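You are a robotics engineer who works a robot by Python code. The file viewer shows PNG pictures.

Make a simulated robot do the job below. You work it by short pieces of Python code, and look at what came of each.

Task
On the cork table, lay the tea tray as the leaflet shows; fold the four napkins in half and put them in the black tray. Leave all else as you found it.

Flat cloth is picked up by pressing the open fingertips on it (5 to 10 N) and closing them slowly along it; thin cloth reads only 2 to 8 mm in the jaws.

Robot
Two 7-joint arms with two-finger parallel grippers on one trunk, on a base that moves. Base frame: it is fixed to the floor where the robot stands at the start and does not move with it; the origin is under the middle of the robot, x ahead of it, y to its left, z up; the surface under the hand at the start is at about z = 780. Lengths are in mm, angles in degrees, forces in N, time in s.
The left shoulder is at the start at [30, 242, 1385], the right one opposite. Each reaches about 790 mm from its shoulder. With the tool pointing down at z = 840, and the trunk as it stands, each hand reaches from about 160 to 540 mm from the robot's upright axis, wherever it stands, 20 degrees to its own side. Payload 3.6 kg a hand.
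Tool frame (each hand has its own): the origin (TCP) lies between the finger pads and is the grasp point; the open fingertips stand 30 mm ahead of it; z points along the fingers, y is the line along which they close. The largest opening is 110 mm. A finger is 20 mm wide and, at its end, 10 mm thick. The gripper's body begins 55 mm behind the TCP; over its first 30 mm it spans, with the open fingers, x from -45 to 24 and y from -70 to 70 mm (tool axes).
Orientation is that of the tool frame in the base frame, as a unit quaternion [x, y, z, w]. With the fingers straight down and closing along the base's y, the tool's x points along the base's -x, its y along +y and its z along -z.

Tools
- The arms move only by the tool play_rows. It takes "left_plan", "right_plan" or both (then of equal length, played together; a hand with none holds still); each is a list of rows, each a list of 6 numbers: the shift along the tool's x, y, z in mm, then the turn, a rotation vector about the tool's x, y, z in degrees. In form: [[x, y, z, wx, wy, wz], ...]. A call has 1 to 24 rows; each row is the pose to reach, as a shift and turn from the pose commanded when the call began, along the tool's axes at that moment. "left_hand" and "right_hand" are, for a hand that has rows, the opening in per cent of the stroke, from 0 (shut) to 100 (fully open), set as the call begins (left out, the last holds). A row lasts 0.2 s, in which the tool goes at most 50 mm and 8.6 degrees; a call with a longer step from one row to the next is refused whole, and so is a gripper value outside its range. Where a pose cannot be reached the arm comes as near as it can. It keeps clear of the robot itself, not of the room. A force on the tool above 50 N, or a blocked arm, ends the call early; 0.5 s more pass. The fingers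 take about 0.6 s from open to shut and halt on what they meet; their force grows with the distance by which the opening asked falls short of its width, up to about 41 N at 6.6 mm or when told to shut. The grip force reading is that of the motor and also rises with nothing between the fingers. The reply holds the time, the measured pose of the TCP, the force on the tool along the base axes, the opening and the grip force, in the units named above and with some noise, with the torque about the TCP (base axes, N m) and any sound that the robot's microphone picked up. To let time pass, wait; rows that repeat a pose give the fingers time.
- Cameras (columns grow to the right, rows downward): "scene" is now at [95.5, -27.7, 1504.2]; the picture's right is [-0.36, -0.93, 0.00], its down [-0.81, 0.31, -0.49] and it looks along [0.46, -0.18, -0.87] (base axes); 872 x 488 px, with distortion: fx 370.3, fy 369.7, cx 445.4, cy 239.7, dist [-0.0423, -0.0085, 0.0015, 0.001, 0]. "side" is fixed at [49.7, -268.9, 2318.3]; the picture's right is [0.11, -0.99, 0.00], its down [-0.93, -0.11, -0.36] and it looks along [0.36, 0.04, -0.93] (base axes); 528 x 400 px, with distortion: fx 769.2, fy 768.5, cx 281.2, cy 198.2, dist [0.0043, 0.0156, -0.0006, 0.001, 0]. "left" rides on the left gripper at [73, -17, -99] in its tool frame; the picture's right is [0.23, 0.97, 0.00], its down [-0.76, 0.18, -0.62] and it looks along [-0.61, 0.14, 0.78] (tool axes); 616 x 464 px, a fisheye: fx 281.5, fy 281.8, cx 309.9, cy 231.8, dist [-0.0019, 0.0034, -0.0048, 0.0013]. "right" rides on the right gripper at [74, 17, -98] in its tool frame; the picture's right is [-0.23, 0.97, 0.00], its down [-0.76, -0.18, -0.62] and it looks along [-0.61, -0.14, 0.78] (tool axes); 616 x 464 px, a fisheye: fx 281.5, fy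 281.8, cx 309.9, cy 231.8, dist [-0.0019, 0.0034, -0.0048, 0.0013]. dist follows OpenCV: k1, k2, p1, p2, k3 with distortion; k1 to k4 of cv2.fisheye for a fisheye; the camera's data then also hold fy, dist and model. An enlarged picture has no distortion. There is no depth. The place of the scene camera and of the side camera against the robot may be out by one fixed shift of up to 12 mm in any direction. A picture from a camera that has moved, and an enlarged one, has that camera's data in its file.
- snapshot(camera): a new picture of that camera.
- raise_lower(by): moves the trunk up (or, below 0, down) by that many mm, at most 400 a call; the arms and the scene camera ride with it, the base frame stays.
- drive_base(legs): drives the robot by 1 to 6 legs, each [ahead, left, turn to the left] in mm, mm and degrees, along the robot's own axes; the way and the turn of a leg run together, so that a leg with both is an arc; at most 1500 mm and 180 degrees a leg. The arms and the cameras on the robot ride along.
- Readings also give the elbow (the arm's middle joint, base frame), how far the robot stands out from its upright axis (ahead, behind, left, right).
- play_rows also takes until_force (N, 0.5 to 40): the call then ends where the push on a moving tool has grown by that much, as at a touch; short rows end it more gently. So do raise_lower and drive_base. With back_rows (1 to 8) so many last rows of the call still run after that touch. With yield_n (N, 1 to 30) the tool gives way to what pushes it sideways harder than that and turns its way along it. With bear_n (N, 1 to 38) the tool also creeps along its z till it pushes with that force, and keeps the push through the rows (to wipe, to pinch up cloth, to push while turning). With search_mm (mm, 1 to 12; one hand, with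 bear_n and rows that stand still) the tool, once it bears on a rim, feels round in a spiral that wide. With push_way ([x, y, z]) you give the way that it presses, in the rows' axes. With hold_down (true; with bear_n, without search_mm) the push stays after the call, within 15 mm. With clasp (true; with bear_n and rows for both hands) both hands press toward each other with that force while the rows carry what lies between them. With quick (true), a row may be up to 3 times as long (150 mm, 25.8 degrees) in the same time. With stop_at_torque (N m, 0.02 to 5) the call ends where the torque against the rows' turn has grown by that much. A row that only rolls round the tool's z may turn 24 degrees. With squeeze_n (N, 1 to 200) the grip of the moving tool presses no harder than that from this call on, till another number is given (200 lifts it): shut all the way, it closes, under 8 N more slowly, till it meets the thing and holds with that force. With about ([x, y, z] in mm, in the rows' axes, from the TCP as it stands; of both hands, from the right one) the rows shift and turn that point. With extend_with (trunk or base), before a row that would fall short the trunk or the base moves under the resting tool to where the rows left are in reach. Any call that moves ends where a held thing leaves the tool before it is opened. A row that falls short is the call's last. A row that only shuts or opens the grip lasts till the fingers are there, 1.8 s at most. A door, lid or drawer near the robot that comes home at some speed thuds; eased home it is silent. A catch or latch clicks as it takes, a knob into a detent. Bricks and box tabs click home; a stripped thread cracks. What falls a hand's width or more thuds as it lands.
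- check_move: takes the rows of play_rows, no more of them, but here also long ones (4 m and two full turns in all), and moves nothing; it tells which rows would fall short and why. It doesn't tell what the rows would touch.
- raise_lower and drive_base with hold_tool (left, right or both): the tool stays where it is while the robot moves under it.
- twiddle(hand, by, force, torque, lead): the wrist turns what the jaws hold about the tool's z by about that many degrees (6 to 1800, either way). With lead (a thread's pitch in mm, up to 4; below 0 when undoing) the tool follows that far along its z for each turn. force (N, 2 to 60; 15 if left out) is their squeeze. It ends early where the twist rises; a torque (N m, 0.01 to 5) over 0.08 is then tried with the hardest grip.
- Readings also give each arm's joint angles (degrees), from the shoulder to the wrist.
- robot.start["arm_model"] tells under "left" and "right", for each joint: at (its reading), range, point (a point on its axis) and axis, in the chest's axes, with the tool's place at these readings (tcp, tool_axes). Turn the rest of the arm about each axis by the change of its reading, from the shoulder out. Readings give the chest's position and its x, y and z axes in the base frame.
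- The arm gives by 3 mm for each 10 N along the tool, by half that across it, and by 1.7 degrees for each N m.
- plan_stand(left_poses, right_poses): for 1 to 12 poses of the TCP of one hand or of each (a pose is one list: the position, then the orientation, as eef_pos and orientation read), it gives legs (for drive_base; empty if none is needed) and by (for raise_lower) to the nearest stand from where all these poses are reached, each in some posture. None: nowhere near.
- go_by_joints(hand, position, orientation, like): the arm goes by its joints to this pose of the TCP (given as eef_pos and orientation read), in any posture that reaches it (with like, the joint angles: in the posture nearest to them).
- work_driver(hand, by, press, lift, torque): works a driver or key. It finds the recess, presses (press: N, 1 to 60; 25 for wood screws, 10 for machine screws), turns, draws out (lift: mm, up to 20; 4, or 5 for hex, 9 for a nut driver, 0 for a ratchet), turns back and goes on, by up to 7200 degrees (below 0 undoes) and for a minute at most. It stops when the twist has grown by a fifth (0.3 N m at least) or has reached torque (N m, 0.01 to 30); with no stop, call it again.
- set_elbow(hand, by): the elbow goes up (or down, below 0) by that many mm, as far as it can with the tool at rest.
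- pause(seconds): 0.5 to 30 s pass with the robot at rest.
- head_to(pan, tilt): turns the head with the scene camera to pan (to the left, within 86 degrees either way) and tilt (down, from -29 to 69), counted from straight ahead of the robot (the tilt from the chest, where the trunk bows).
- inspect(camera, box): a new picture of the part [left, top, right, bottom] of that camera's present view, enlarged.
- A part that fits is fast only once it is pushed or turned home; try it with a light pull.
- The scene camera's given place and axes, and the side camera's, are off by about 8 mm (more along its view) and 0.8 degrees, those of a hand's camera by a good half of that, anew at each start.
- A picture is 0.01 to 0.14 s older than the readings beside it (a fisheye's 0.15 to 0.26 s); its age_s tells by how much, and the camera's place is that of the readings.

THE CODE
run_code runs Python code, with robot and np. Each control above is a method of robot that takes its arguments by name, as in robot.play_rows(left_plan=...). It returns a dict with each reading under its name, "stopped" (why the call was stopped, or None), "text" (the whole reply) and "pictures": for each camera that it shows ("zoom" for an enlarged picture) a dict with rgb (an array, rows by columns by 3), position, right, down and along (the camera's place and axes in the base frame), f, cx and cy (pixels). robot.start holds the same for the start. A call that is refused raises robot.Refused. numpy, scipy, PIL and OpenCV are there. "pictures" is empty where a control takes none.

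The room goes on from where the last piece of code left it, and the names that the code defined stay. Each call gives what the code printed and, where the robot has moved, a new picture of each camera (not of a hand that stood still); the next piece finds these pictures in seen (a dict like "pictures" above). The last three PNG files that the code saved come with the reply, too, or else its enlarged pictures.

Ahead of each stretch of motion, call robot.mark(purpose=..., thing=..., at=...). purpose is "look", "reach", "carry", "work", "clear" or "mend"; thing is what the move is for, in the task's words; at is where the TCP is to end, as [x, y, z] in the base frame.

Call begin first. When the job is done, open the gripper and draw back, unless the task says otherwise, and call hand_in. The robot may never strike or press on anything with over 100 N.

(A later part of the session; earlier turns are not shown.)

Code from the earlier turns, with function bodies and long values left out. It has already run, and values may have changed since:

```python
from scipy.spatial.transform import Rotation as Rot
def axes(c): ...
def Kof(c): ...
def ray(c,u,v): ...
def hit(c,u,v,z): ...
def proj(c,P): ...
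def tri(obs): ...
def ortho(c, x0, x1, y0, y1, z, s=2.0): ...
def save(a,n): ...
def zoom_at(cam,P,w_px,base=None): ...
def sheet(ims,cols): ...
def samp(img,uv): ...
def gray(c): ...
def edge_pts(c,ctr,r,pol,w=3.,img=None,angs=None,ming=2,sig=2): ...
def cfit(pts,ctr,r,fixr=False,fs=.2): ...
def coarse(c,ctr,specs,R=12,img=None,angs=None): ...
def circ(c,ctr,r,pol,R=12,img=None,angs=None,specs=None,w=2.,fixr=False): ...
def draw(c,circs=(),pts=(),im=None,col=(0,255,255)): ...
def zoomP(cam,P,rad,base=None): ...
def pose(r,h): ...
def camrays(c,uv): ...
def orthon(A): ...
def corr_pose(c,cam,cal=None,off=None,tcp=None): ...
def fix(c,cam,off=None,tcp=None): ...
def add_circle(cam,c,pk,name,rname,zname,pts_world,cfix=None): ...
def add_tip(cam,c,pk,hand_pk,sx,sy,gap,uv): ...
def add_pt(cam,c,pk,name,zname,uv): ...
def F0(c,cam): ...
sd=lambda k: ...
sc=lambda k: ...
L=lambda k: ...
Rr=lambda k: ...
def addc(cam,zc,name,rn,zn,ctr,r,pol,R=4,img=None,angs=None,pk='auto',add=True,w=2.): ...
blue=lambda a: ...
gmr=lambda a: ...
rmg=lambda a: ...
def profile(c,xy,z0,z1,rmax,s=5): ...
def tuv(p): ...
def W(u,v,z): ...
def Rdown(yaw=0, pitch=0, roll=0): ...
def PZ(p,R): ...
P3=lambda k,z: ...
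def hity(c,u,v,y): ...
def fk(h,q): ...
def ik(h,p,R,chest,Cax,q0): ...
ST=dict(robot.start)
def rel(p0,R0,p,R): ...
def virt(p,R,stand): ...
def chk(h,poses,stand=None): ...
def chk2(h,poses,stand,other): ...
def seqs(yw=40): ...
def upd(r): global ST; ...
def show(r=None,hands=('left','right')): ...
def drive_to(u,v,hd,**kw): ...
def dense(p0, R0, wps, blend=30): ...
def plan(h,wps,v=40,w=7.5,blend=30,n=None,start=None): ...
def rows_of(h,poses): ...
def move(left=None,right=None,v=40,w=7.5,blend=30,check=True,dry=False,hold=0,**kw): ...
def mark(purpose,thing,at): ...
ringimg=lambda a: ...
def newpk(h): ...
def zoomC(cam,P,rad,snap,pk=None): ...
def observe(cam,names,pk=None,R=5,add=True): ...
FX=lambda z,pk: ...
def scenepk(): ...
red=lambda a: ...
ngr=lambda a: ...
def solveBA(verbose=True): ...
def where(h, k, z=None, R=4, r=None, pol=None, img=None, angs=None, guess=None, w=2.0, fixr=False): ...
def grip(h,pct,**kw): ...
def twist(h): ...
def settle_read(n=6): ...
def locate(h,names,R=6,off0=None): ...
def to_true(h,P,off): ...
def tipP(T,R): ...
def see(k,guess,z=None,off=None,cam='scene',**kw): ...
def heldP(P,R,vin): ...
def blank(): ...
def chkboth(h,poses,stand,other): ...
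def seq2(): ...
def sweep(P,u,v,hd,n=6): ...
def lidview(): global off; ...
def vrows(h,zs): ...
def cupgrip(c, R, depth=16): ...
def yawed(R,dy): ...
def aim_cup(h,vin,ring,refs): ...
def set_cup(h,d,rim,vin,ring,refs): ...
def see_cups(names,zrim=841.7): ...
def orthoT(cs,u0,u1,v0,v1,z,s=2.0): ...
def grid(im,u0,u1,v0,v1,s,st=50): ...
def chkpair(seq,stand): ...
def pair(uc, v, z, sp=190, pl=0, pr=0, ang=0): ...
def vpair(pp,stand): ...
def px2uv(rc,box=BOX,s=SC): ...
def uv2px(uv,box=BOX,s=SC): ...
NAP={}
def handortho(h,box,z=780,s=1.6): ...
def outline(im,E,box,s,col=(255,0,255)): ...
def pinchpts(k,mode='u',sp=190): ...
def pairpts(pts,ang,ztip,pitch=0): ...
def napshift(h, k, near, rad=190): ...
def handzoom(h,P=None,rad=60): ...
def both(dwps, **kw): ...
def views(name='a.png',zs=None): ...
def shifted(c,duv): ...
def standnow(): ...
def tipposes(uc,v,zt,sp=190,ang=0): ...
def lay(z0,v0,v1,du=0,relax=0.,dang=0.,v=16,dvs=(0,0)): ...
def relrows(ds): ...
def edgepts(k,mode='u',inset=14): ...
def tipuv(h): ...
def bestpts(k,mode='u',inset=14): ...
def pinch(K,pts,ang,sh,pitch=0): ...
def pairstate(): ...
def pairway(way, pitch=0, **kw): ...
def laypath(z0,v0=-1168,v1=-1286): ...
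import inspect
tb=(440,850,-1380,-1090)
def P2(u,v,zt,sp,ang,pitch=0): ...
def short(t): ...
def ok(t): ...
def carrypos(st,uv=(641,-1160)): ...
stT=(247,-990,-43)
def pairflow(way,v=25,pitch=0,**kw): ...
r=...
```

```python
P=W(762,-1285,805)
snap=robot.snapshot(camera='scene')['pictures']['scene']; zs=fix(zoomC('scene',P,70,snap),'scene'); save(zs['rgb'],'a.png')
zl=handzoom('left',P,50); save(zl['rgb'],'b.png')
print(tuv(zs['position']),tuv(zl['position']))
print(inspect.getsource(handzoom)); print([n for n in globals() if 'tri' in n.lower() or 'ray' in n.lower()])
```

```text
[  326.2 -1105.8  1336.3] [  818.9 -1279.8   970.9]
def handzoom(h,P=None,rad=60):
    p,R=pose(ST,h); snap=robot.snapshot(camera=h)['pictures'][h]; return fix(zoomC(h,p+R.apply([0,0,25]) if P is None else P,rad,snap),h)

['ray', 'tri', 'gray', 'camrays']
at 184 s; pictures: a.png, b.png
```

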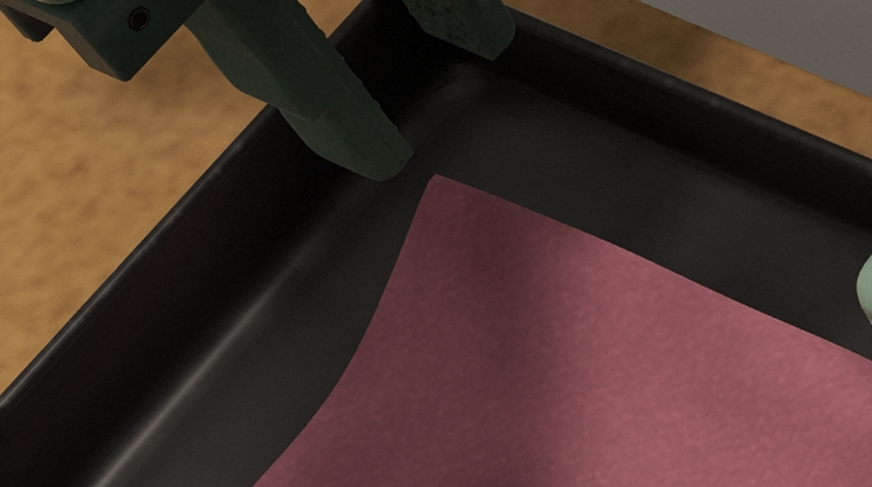

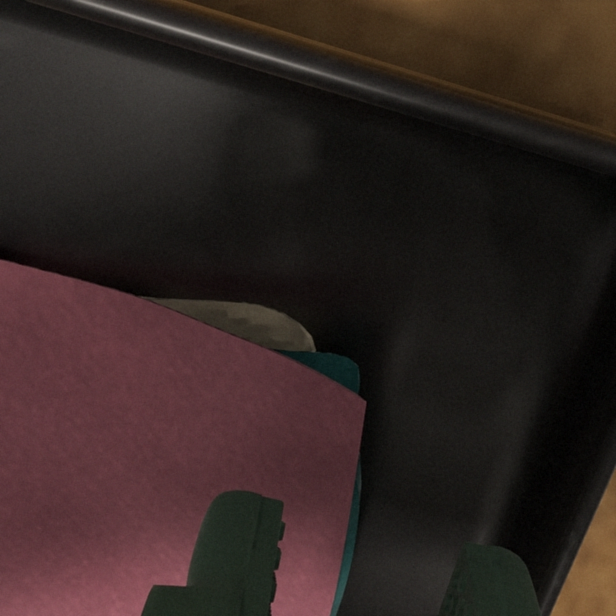

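```python
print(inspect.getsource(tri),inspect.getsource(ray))
def tri2(obs):
    A=np.zeros((3,3)); b=np.zeros(3); rs=[]
    for pic,(x,y) in obs:
        d=np.array(pic['along'])+np.array(pic['right'])*(x-pic['cx'])/pic['f']+np.array(pic['down'])*(y-pic['cy'])/pic['f']; d/=np.linalg.norm(d)
        M=np.eye(3)-np.outer(d,d); A+=M; b+=M@np.array(pic['position']); rs.append((M,np.array(pic['position'])))
    X=np.linalg.solve(A,b); return tuv(X),[round(float(np.linalg.norm(M@(X-p))),1) for M,p in rs]
print(tri2([(zs,(437,174)),(zl,(366,401))]))
snap=robot.snapshot(camera='scene')['pictures']['scene']; zs2=fix(zoomC('scene',W(765,-1220,795),75,snap),'scene'); save(zs2['rgb'],'a.png')
zl2=handzoom('left',W(762,-1225,795),85); g=(255*(zl2['rgb']/255.)**.6).astype(np.uint8); save(g,'b.png')
```

```text
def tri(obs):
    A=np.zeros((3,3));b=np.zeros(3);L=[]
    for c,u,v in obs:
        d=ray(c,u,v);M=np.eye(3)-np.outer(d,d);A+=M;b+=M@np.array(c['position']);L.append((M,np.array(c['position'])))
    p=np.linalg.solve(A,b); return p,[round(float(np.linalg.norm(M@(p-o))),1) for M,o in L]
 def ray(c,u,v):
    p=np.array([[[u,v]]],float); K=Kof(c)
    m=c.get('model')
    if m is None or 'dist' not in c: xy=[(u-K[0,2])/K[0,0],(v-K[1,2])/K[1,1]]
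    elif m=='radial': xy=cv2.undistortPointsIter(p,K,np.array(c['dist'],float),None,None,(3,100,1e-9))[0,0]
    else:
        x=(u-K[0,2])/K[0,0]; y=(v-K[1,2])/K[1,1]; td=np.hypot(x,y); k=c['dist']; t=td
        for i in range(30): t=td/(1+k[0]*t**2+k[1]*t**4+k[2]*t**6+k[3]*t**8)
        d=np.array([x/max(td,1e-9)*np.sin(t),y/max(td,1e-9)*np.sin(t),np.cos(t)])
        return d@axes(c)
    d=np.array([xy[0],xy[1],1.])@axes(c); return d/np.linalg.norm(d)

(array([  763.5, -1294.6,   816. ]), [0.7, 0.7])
at 184 s; pictures: a.png, b.png
```

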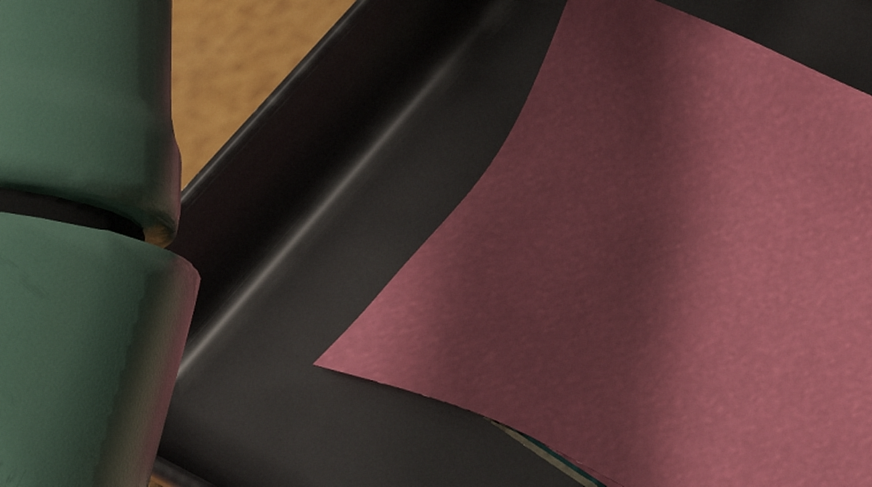

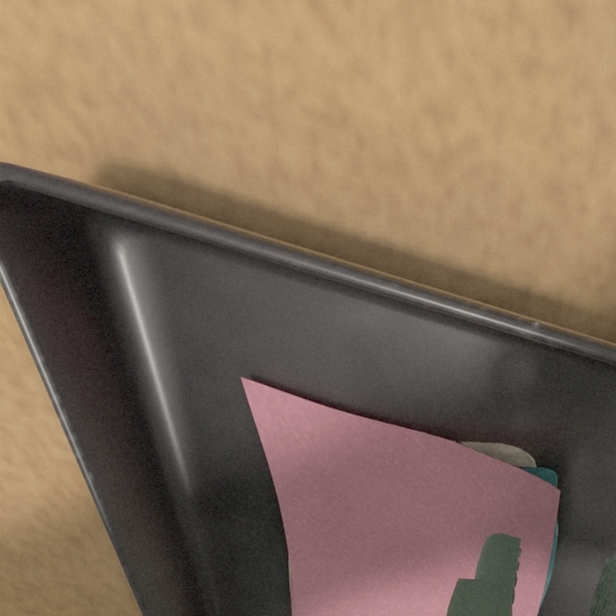

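```python
print('far hem corner',tri2([(zs2,(314,364)),(zl2,(242,377))]))
snap=robot.snapshot(camera='scene')['pictures']['scene']; zs3=fix(zoomC('scene',W(520,-1240,795),85,snap),'scene'); save(zs3['rgb'],'a.png')
zr3=handzoom('right',W(520,-1240,795),85); g=(255*(zr3['rgb']/255.)**.7).astype(np.uint8); save(g,'b.png')
```

```text
far hem corner (array([  767.5, -1175.8,   793. ]), [0.6, 0.6])
at 184 s; pictures: a.png, b.png
```

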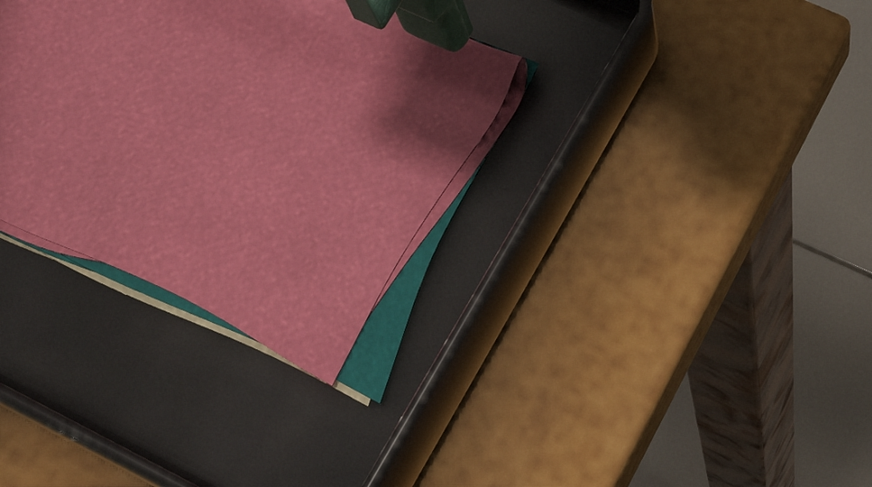

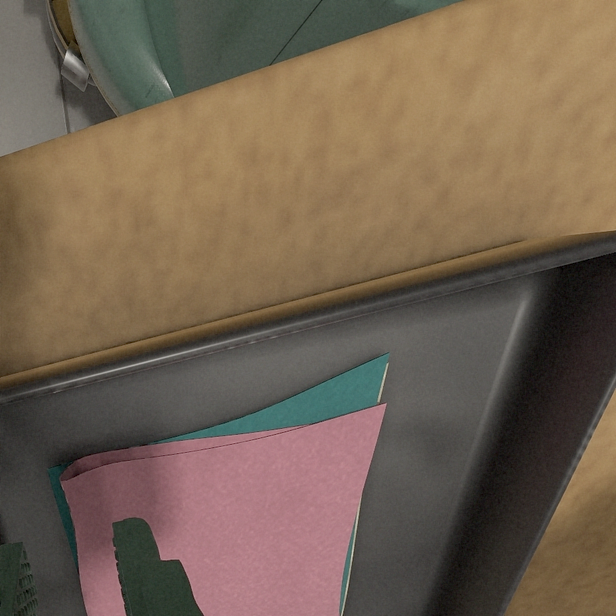

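```python
print('near hem',tri2([(zs3,(335,386)),(zr3,(386,403))]))
print('near teal hem',tri2([(zs3,(380,403)),(zr3,(389,353))]))
print('near fold',tri2([(zs3,(523,56)),(zr3,(62,481))]))
print('near teal fold',tri2([(zs3,(539,63)),(zr3,(49,468))]))
```

```text
near hem (array([  520.2, -1182.5,   794.3]), [0.4, 0.4])
near teal hem (array([  504.7, -1184.1,   793.1]), [0.8, 0.8])
near fold (array([  518.3, -1301.7,   807.5]), [0.8, 0.8])
near teal fold (array([  516.5, -1306.5,   794.9]), [1.0, 1.0])
at 184 s; pictures: none, as the robot has not moved
```

```python
K='purple'; pts,ang=bestpts(K,'v'); c=(pts[0]+pts[1])/2; sp=np.linalg.norm(pts[0]-pts[1]); dz=standnow()[3]
seq=[P2(c[0]+3,c[1]-5,800,sp,ang),P2(c[0]+3,c[1]-5,771,sp,ang),P2(c[0],c[1]-5,830,sp,ang),P2(c[0],c[1]-5,895,sp,ang)]
for st in[(262,-650,-4),(268,-650,-4),(275,-650,-4),(268,-635,-4),(268,-665,-4),(268,-690,0)]: print(st,ok(chkpair(seq,st+(dz,))))
def legs_via(sts):
    x,y,h=ST['robot x, y, heading']; b=np.array([x,y,0.]); out=[]
    for u,v,hd in sts:
        th=hd-8.5-h; a=Rot.from_euler('z',-(h+th/2),degrees=True).apply(W(u,v,0)-b)/np.sinc(th/360); out.append([float(a[0]),float(a[1]),float(th)]); b=W(u,v,0); h=hd-8.5
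    return out
x,y,h=ST['robot x, y, heading']
print(sweep([x,y,0],274,-650,-4,9))
for h in('left','right'): print(sweep(pose(ST,h)[0],274,-650,-4)); print('elbow',sweep(ST[h+'_elbow'],274,-650,-4)[-1])
```

```text
(262, -650, -4) ok
(268, -650, -4) ok
(275, -650, -4) ok
(268, -635, -4) ok
(268, -665, -4) ok
(268, -690, 0) ok
[[ 240.2 -990.3    0. ]
 [ 257.1 -950.1    0. ]
 [ 270.5 -908.6    0. ]
 [ 280.3 -866.2    0. ]
 [ 286.4 -823.     0. ]
 [ 288.9 -779.5    0. ]
 [ 287.6 -736.     0. ]
 [ 282.6 -692.7    0. ]
 [ 274.  -650.     0. ]]
[[  749.4 -1296.    880. ]
 [  811.6 -1158.9   880. ]
 [  854.5 -1014.7   880. ]
 [  877.5  -866.    880. ]
 [  880.   -715.5   880. ]
 [  861.9  -566.1   880. ]]
elbow [ 592.7 -468.5 1026.1]
[[  528.7 -1300.7   879.7]
 [  593.6 -1193.7   879.7]
 [  643.3 -1078.8   879.7]
 [  676.9  -958.2   879.7]
 [  693.8  -834.2   879.7]
 [  693.7  -709.    879.7]]
elbow [ 509.9 -909.3  973.2]
at 184 s; pictures: scene, side
```

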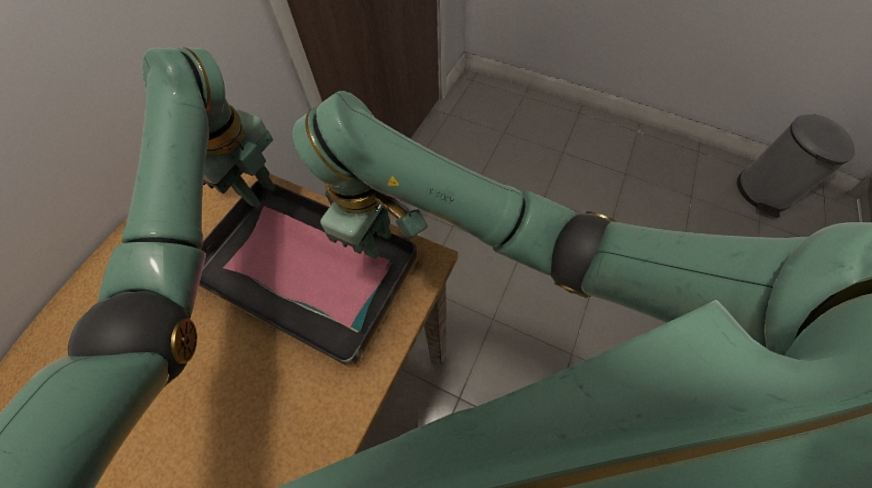

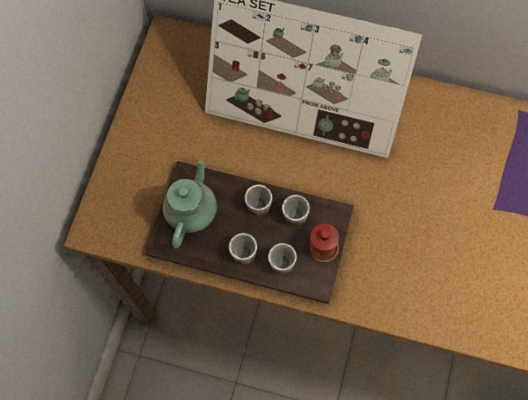

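```python
pp=pairpts(pts,ang,798,0)
mark('reach','purple napkin',pp[0][0])
r=drive_to(266,-655,-4); show(r); print(r['stopped'],standnow())
print(ok(chkpair(seq,standnow())))
cc=NAP[K]['cen']; bx=(cc[0]-170,cc[0]+170,cc[1]-170,cc[1]+170)
save(sheet([grid(outline(handortho(h,bx),NAP[K]['E'],bx,1.6),*bx,1.6) for h in('left','right','scene')],3),'b.png')
```

```text
left xyz [ 758.1 -701.7  880.2] uv [ 853.5 -581.9] yaw -141.2 tilt 0.3 F [-0.5, 0.4, 0.2] T [-0.04, -0.08, 0.0] gap 26.2 gf 0.0 
   q [52.0, -5.9, -15.3, 59.5, 138.5, 132.0, 11.5] elbow [ 584.8 -482.  1025.9]
right xyz [ 569.4 -816.4  880.2] uv [ 683.8 -723.3] yaw 38.6 tilt 0.4 F [0.1, 0.1, 0.2] T [0.0, 0.02, 0.0] gap 26.2 gf 0.0 
   q [40.0, 4.1, -47.5, 96.5, 143.8, 154.3, 125.8] elbow [ 497.7 -921.6  973.1]
t 186.8 base [169.1, -694.5, -13.0] chest [208.5, -701.6, 1225.2]
None (np.float64(269.8962185240147), np.float64(-661.876945682834), -4.5, -160.0)
right hand would fall short: row 2 (row 2: the arm is stretched; short by 8.0 mm and 0.0 degrees; another posture of the arm reaches the last pose; with extend_with the robot looks for a place from wh
at 187 s; pictures: scene, right, left, side, b.png
```

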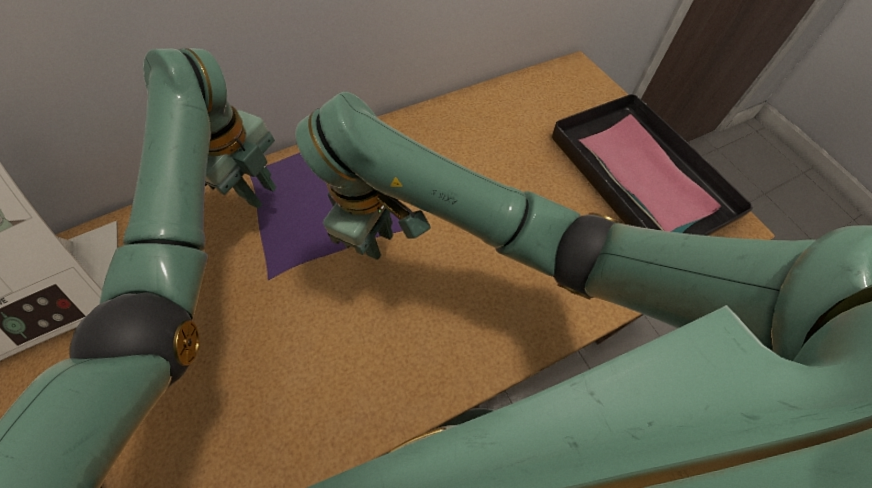

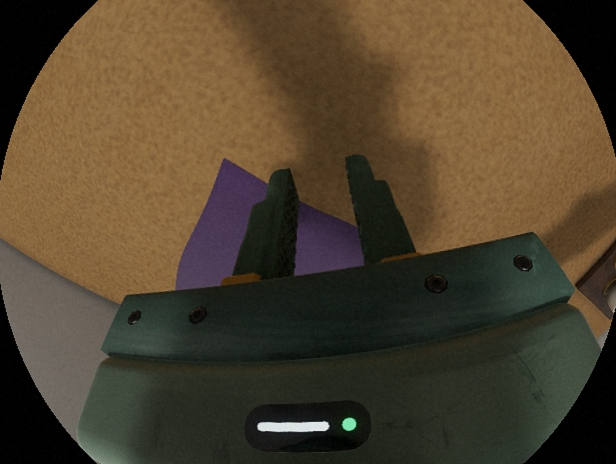

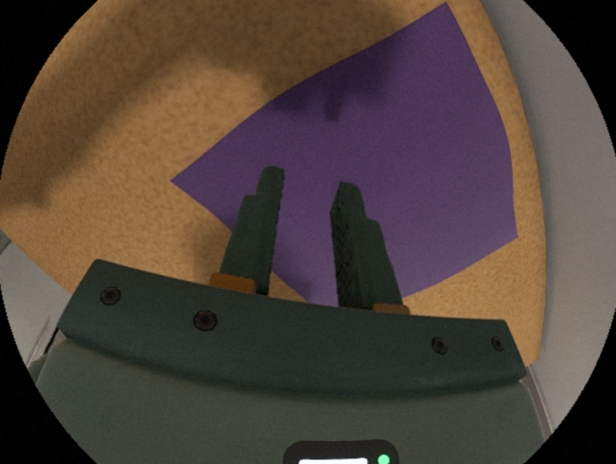

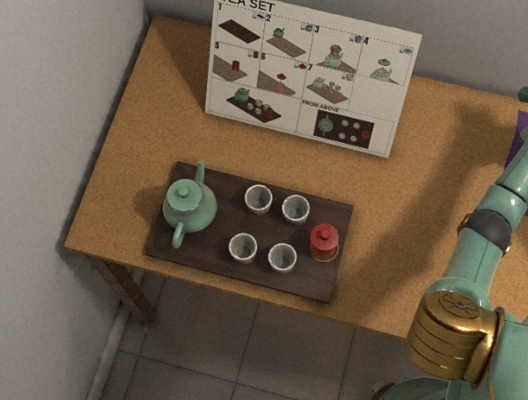

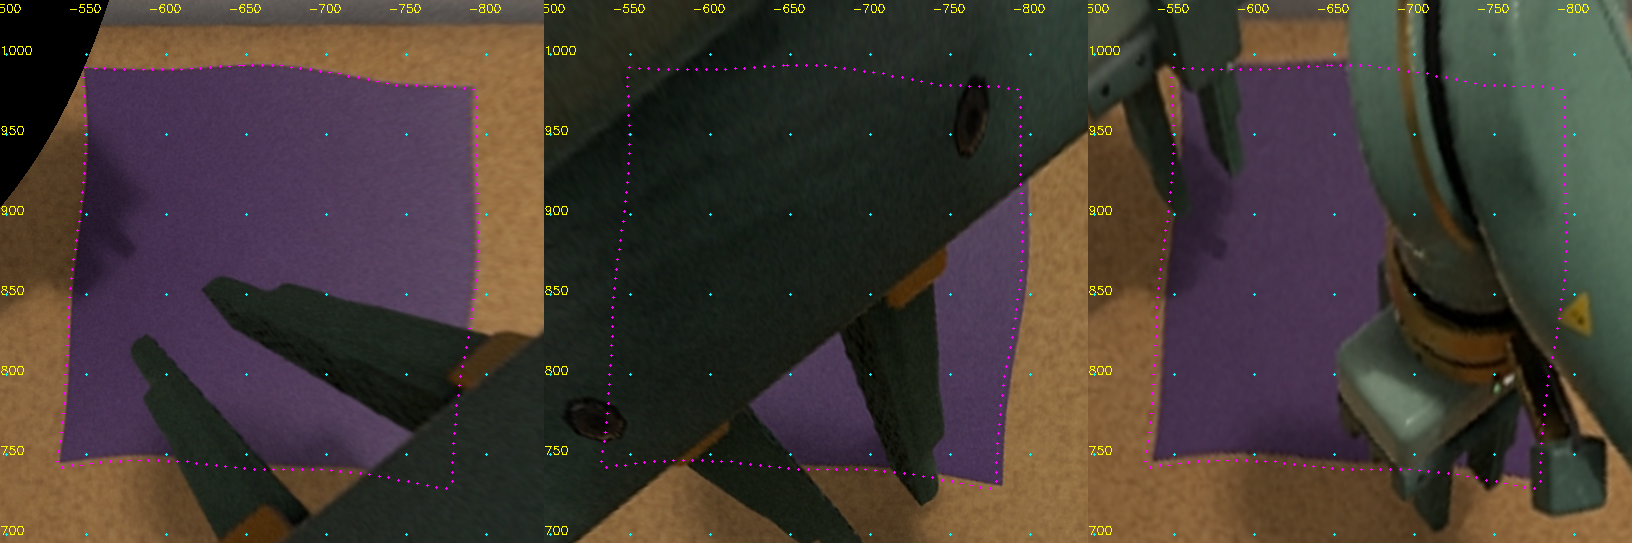

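```python
for pit in (0,3,6):
    hv=pairpts(pts,ang,798,pit); md=pairpts([pts[0]+[-3,-4],pts[1]+[-28,10]],ang-6,826,pit)
    sq=[md,hv]+[pairpts([pts[0]+[2,-1],pts[1]+[2,-5]],ang,z_,pit) for z_ in (790,783,778,774,770,765)]
    print(pit,ok(chkpair(sq,standnow())))
```

```text
0 right hand would fall short: row 7, 8 (row 7: the arm is stretched; short by 5.0 mm and 0.0 degrees; the last pose is in reach with the trunk moved by -100.0 mm; with extend_with the robot looks for a
3 right hand would fall short: row 8 (row 8: the arm is stretched; short by 3.0 mm and 0.0 degrees; the last pose is in reach with the trunk moved by -100.0 mm; with extend_with the robot looks for a pl
6 ok
at 187 s; pictures: scene, side
```

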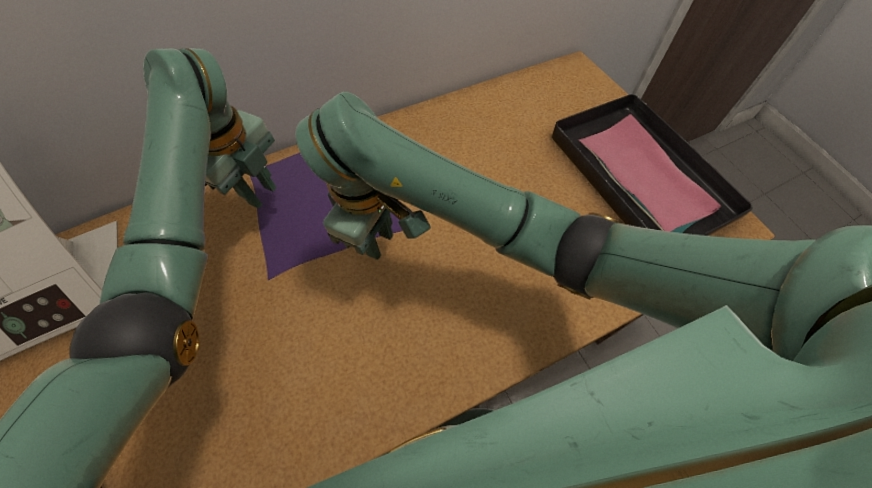

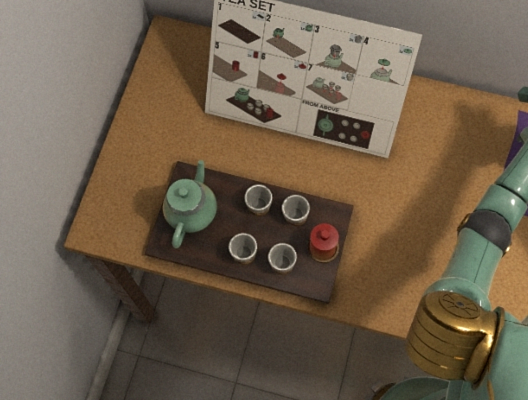

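```python
pit=3
pp=pairpts([pts[0]+[1,-1],pts[1]+[1,-4]],ang,798,pit); md=pairpts([pts[0]+[-3,-4],pts[1]+[-28,8]],ang-6,826,pit)
mark('reach','purple napkin',pp[0][0])
r=move(left=[md[0]+(20,),pp[0]],right=[md[1]+(20,),pp[1]],v=32,left_hand=38,right_hand=38); show(r)
sh=[napshift(h,K,pts[i],160) for i,h in enumerate(('left','right'))]
save(sheet([grid(outline(handortho(h,bx),NAP[K]['E'],bx,1.6),*bx,1.6) for h in('left','right','scene')],3),'b.png')
print(ok(chkpair([pairpts([pts[i]+sh[i][:2] for i in(0,1)],ang,z_,pit) for z_ in (790,783,778,774,770,765)],standnow())))
```

```text
> left joints allow a turn about the tool's z of: [240.0, -120.0]
  > right joints allow a turn about the tool's z of: [100.0, -250.0]
left xyz [ 777.9 -678.5  828.2] uv [ 869.6 -556.1] yaw -93.7 tilt 3.2 F [-0.4, 0.7, 0.1] T [-0.08, -0.07, 0.0] gap 42.2 gf 0.1 
   q [52.9, -10.9, 5.4, 46.8, 134.3, 113.8, 57.1] elbow [ 585.3 -499.  1032. ]
right xyz [ 730.2 -902.6  828.1] uv [ 855.6 -784.8] yaw 86.2 tilt 2.8 F [0.1, 0.1, 0.0] T [-0.01, 0.01, 0.01] gap 42.2 gf 0.1 
   q [59.9, -12.4, -11.8, 32.4, 152.3, 103.9, 73.2] elbow [ 575.4 -853.4 1064.9]
t 189.7 base [169.1, -694.5, -13.0] chest [208.8, -701.9, 1225.1]
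left purple shift [ 2.  -0.7] dz -1.9 turn 0.37 n 134 rms 0.29 normals [71.9 70.8]
right purple shift [ 2.3 -6.6] dz -1.7 turn 0.32 n 55 rms 0.46 normals [45.8 14.1]
ok
at 190 s; pictures: scene, right, left, side, b.png
```

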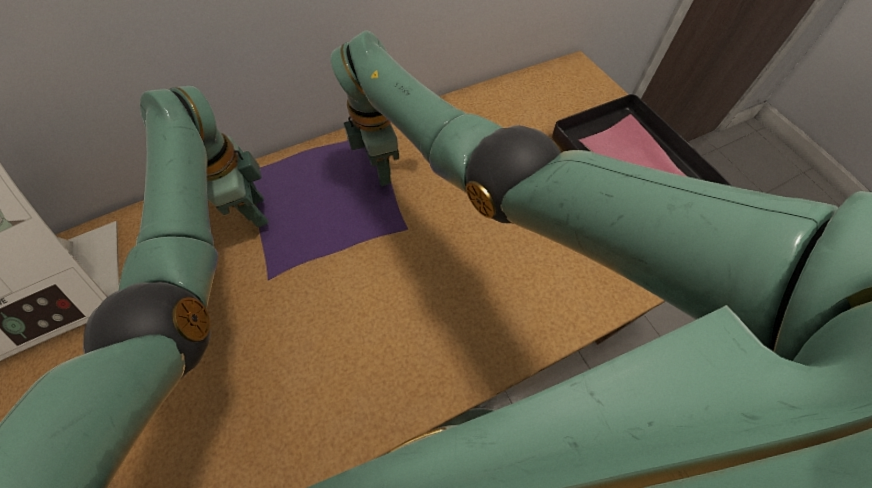

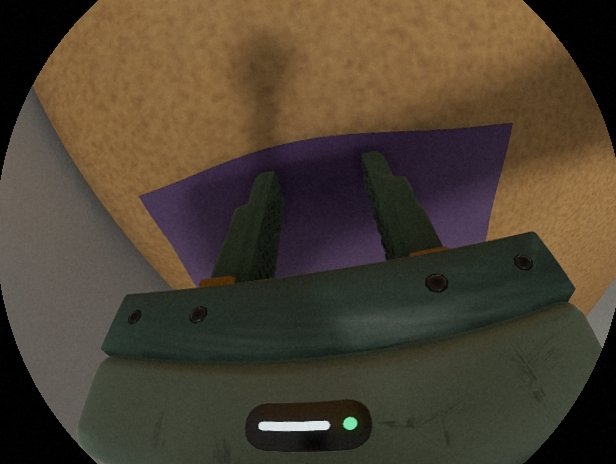

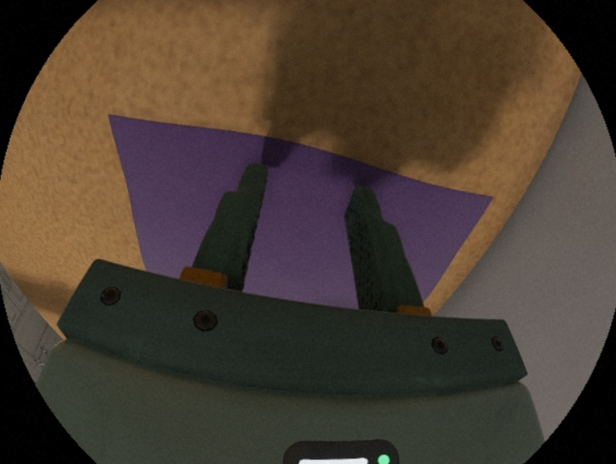

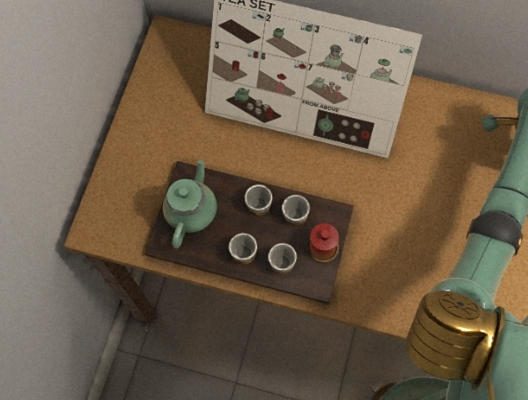

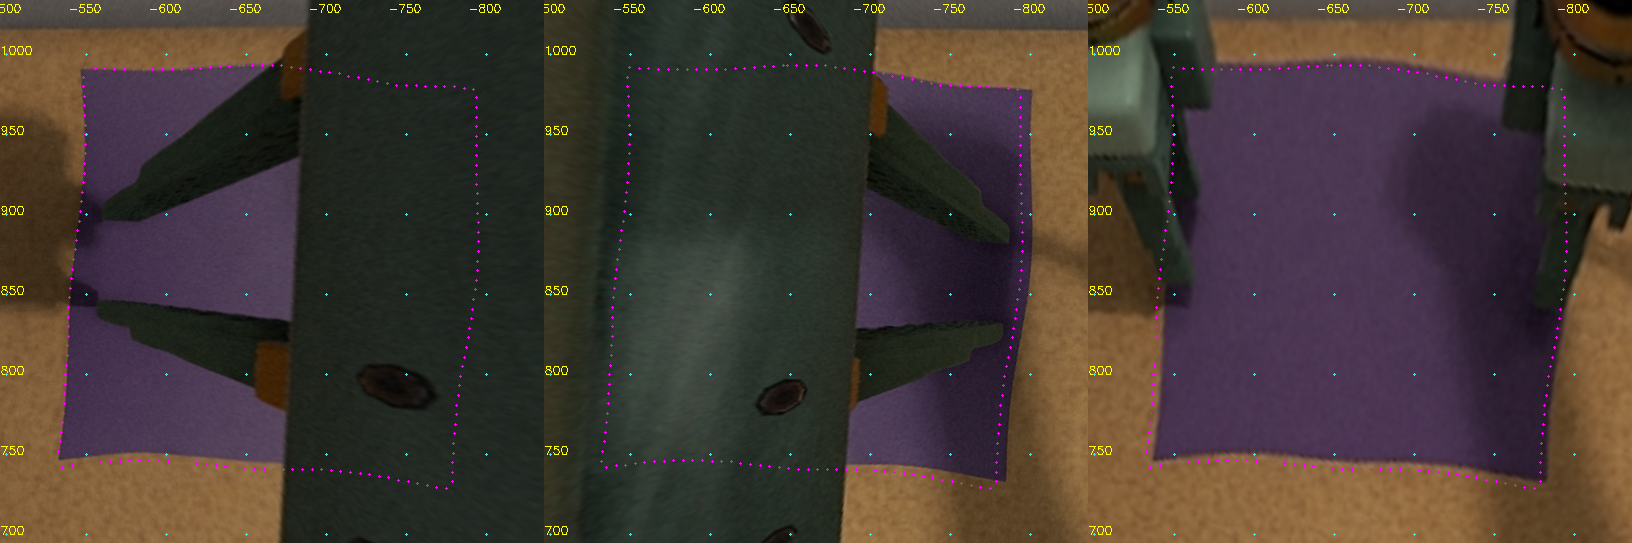

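```python
exec(inspect.getsource(pinch).replace('bear_n=7','bear_n=8.5').replace('def pinch','def pinch2'))
pinch2(K,pts,ang,sh,pit)
print(pairstate())
```

```text
> left joints allow a turn about the tool's z of: [240.0, -110.0]
  > right joints allow a turn about the tool's z of: [100.0, -250.0]
left xyz [ 779.6 -678.   807.9] uv [ 871.3 -555.3] yaw -93.8 tilt 2.7 F [-1.4, 1.7, 9.0] T [0.1, 0.19, -0.02] gap 42.2 gf 0.9 
   q [54.3, -11.1, 7.8, 40.2, 136.0, 105.7, 60.8] elbow [ 589.3 -499.4 1038.1]
right xyz [ 731.6 -905.9  808.2] uv [ 857.5 -787.8] yaw 86.8 tilt 3.1 F [-0.3, -0.1, 8.6] T [-0.02, 0.23, 0.01] gap 42.2 gf 0.1 
   q [64.1, -14.5, -1.6, 19.3, 149.1, 92.0, 75.2] elbow [ 586.  -848.6 1086.2]
t 191.7 base [169.1, -694.5, -13.0] chest [207.2, -701.3, 1225.9]
left purple shift [ 2.  -0.7] dz -2.4 turn 0.54 n 108 rms 0.36 normals [62.7 51.5]
right purple shift [ 1.9 -5.7] dz -2.1 turn -0.19 n 49 rms 0.31 normals [36.  17.3]
[array([0.2, 0.2]), array([ 0.8, -1.1])]
  > left joints allow a turn about the tool's z of: [240.0, -110.0]
  > right joints allow a turn about the tool's z of: [100.0, -250.0]
left xyz [ 778.8 -678.1  807.6] uv [ 870.5 -555.5] yaw -93.7 tilt 3.0 F [-4.5, 0.9, 8.6] T [0.04, 0.07, 0.04] gap 0.0 gf 2.3 
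   q [53.9, -11.2, 8.1, 40.7, 136.0, 105.9, 60.5] elbow [ 588.2 -499.4 1036.9]
right xyz [ 731.5 -905.6  808.1] uv [ 857.3 -787.5] yaw 86.5 tilt 3.1 F [-2.3, -0.2, 8.3] T [0.05, 0.06, 0.0] gap 2.0 gf 23.4 
   q [64.9, -14.6, -1.1, 17.8, 149.2, 91.0, 75.8] elbow [ 587.8 -848.5 1089.9]
t 197.7 base [169.1, -694.5, -13.0] chest [206.8, -701.4, 1225.8]
(array([ 864. , -671.5,  777.9]), np.float64(229.16237332476655), np.float64(86.77086734847522))
at 198 s; pictures: scene, right, left, side, a.png, b.png
```

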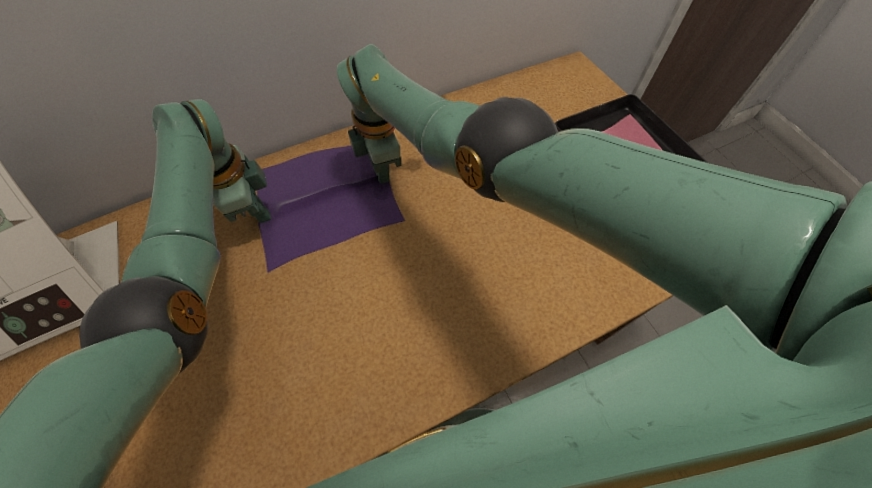

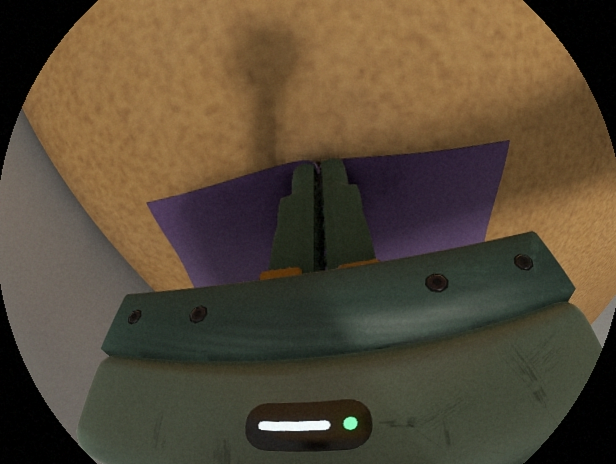

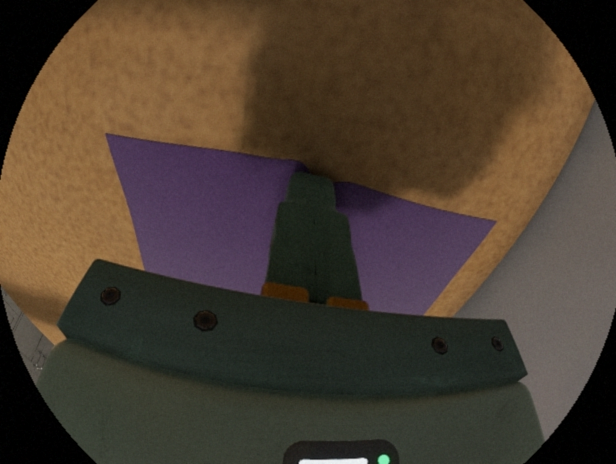

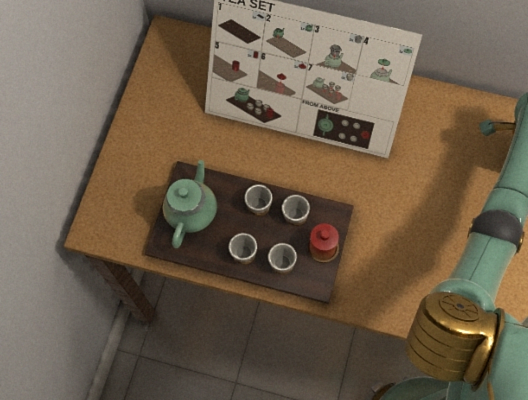

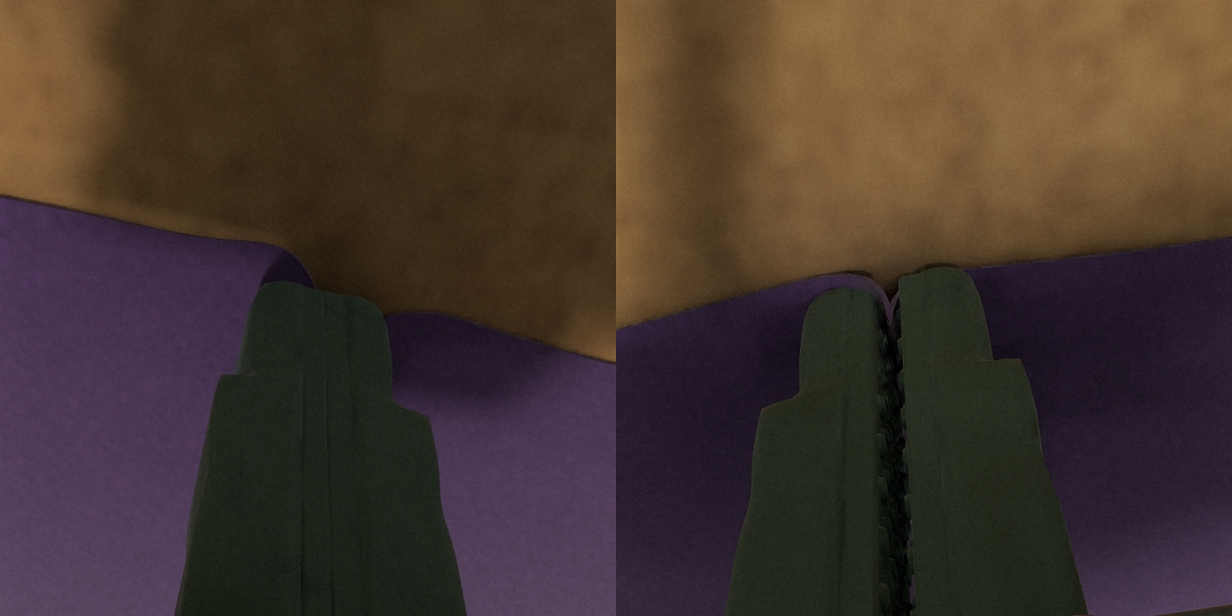

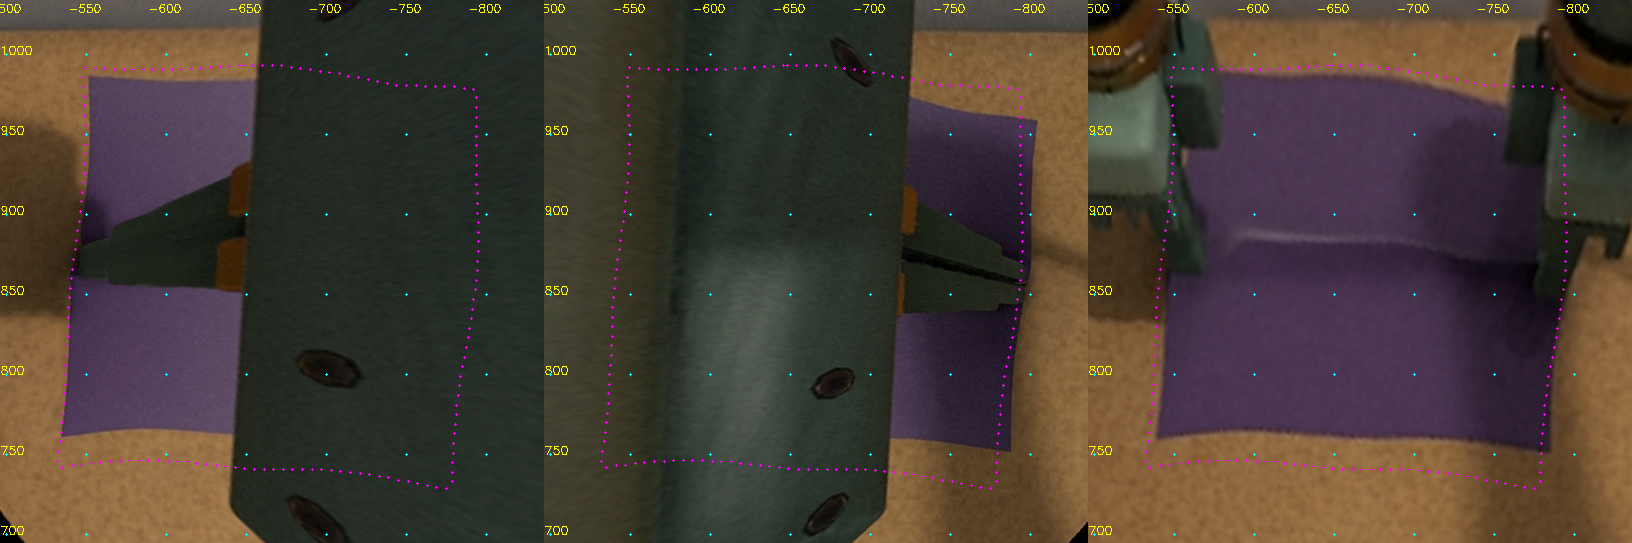

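```python
p,R=pose(ST,'left')
mark('mend','purple napkin',p)
r=upd(robot.play_rows(left_plan=rows_of('left',[(p+W(0,0,5),R),(p+W(0,0,10),R)])))
Rl=Rdown(ang-180,0); tgt=tipP(W(873,-558,788),Rl)
r=upd(robot.play_rows(left_plan=rows_of('left',[(tgt+W(0,0,d),Rl) for d in(1,0.5,0)]),left_hand=38)); show(r,('left',))
a1=handzoom('left',rad=60)['rgb']
snap=robot.snapshot(camera='scene')['pictures']['scene']; zs=fix(zoomC('scene',W(865,-665,785),140,snap),'scene'); save((255*(zs['rgb']/255.)**.7).astype(np.uint8),'c.png')
save((255*(a1/255.)**.7).astype(np.uint8),'a.png')
save(sheet([grid(outline(handortho(h,bx),NAP[K]['E'],bx,1.6),*bx,1.6) for h in('left','right','scene')],3),'b.png')
```

```text
> left joints allow a turn about the tool's z of: [240.0, -110.0]
left xyz [ 781.  -680.1  818.1] uv [ 872.9 -557.2] yaw -93.3 tilt 0.1 F [-0.3, 0.5, 0.1] T [-0.07, -0.06, 0.0] gap 42.2 gf 0.1 
   q [54.8, -11.8, 6.4, 41.0, 132.9, 108.1, 61.5] elbow [ 591.2 -504.1 1041. ]
t 200.0 base [169.1, -694.5, -13.0] chest [207.6, -701.4, 1225.8]
at 200 s; pictures: scene, left, side, c.png, a.png, b.png
```

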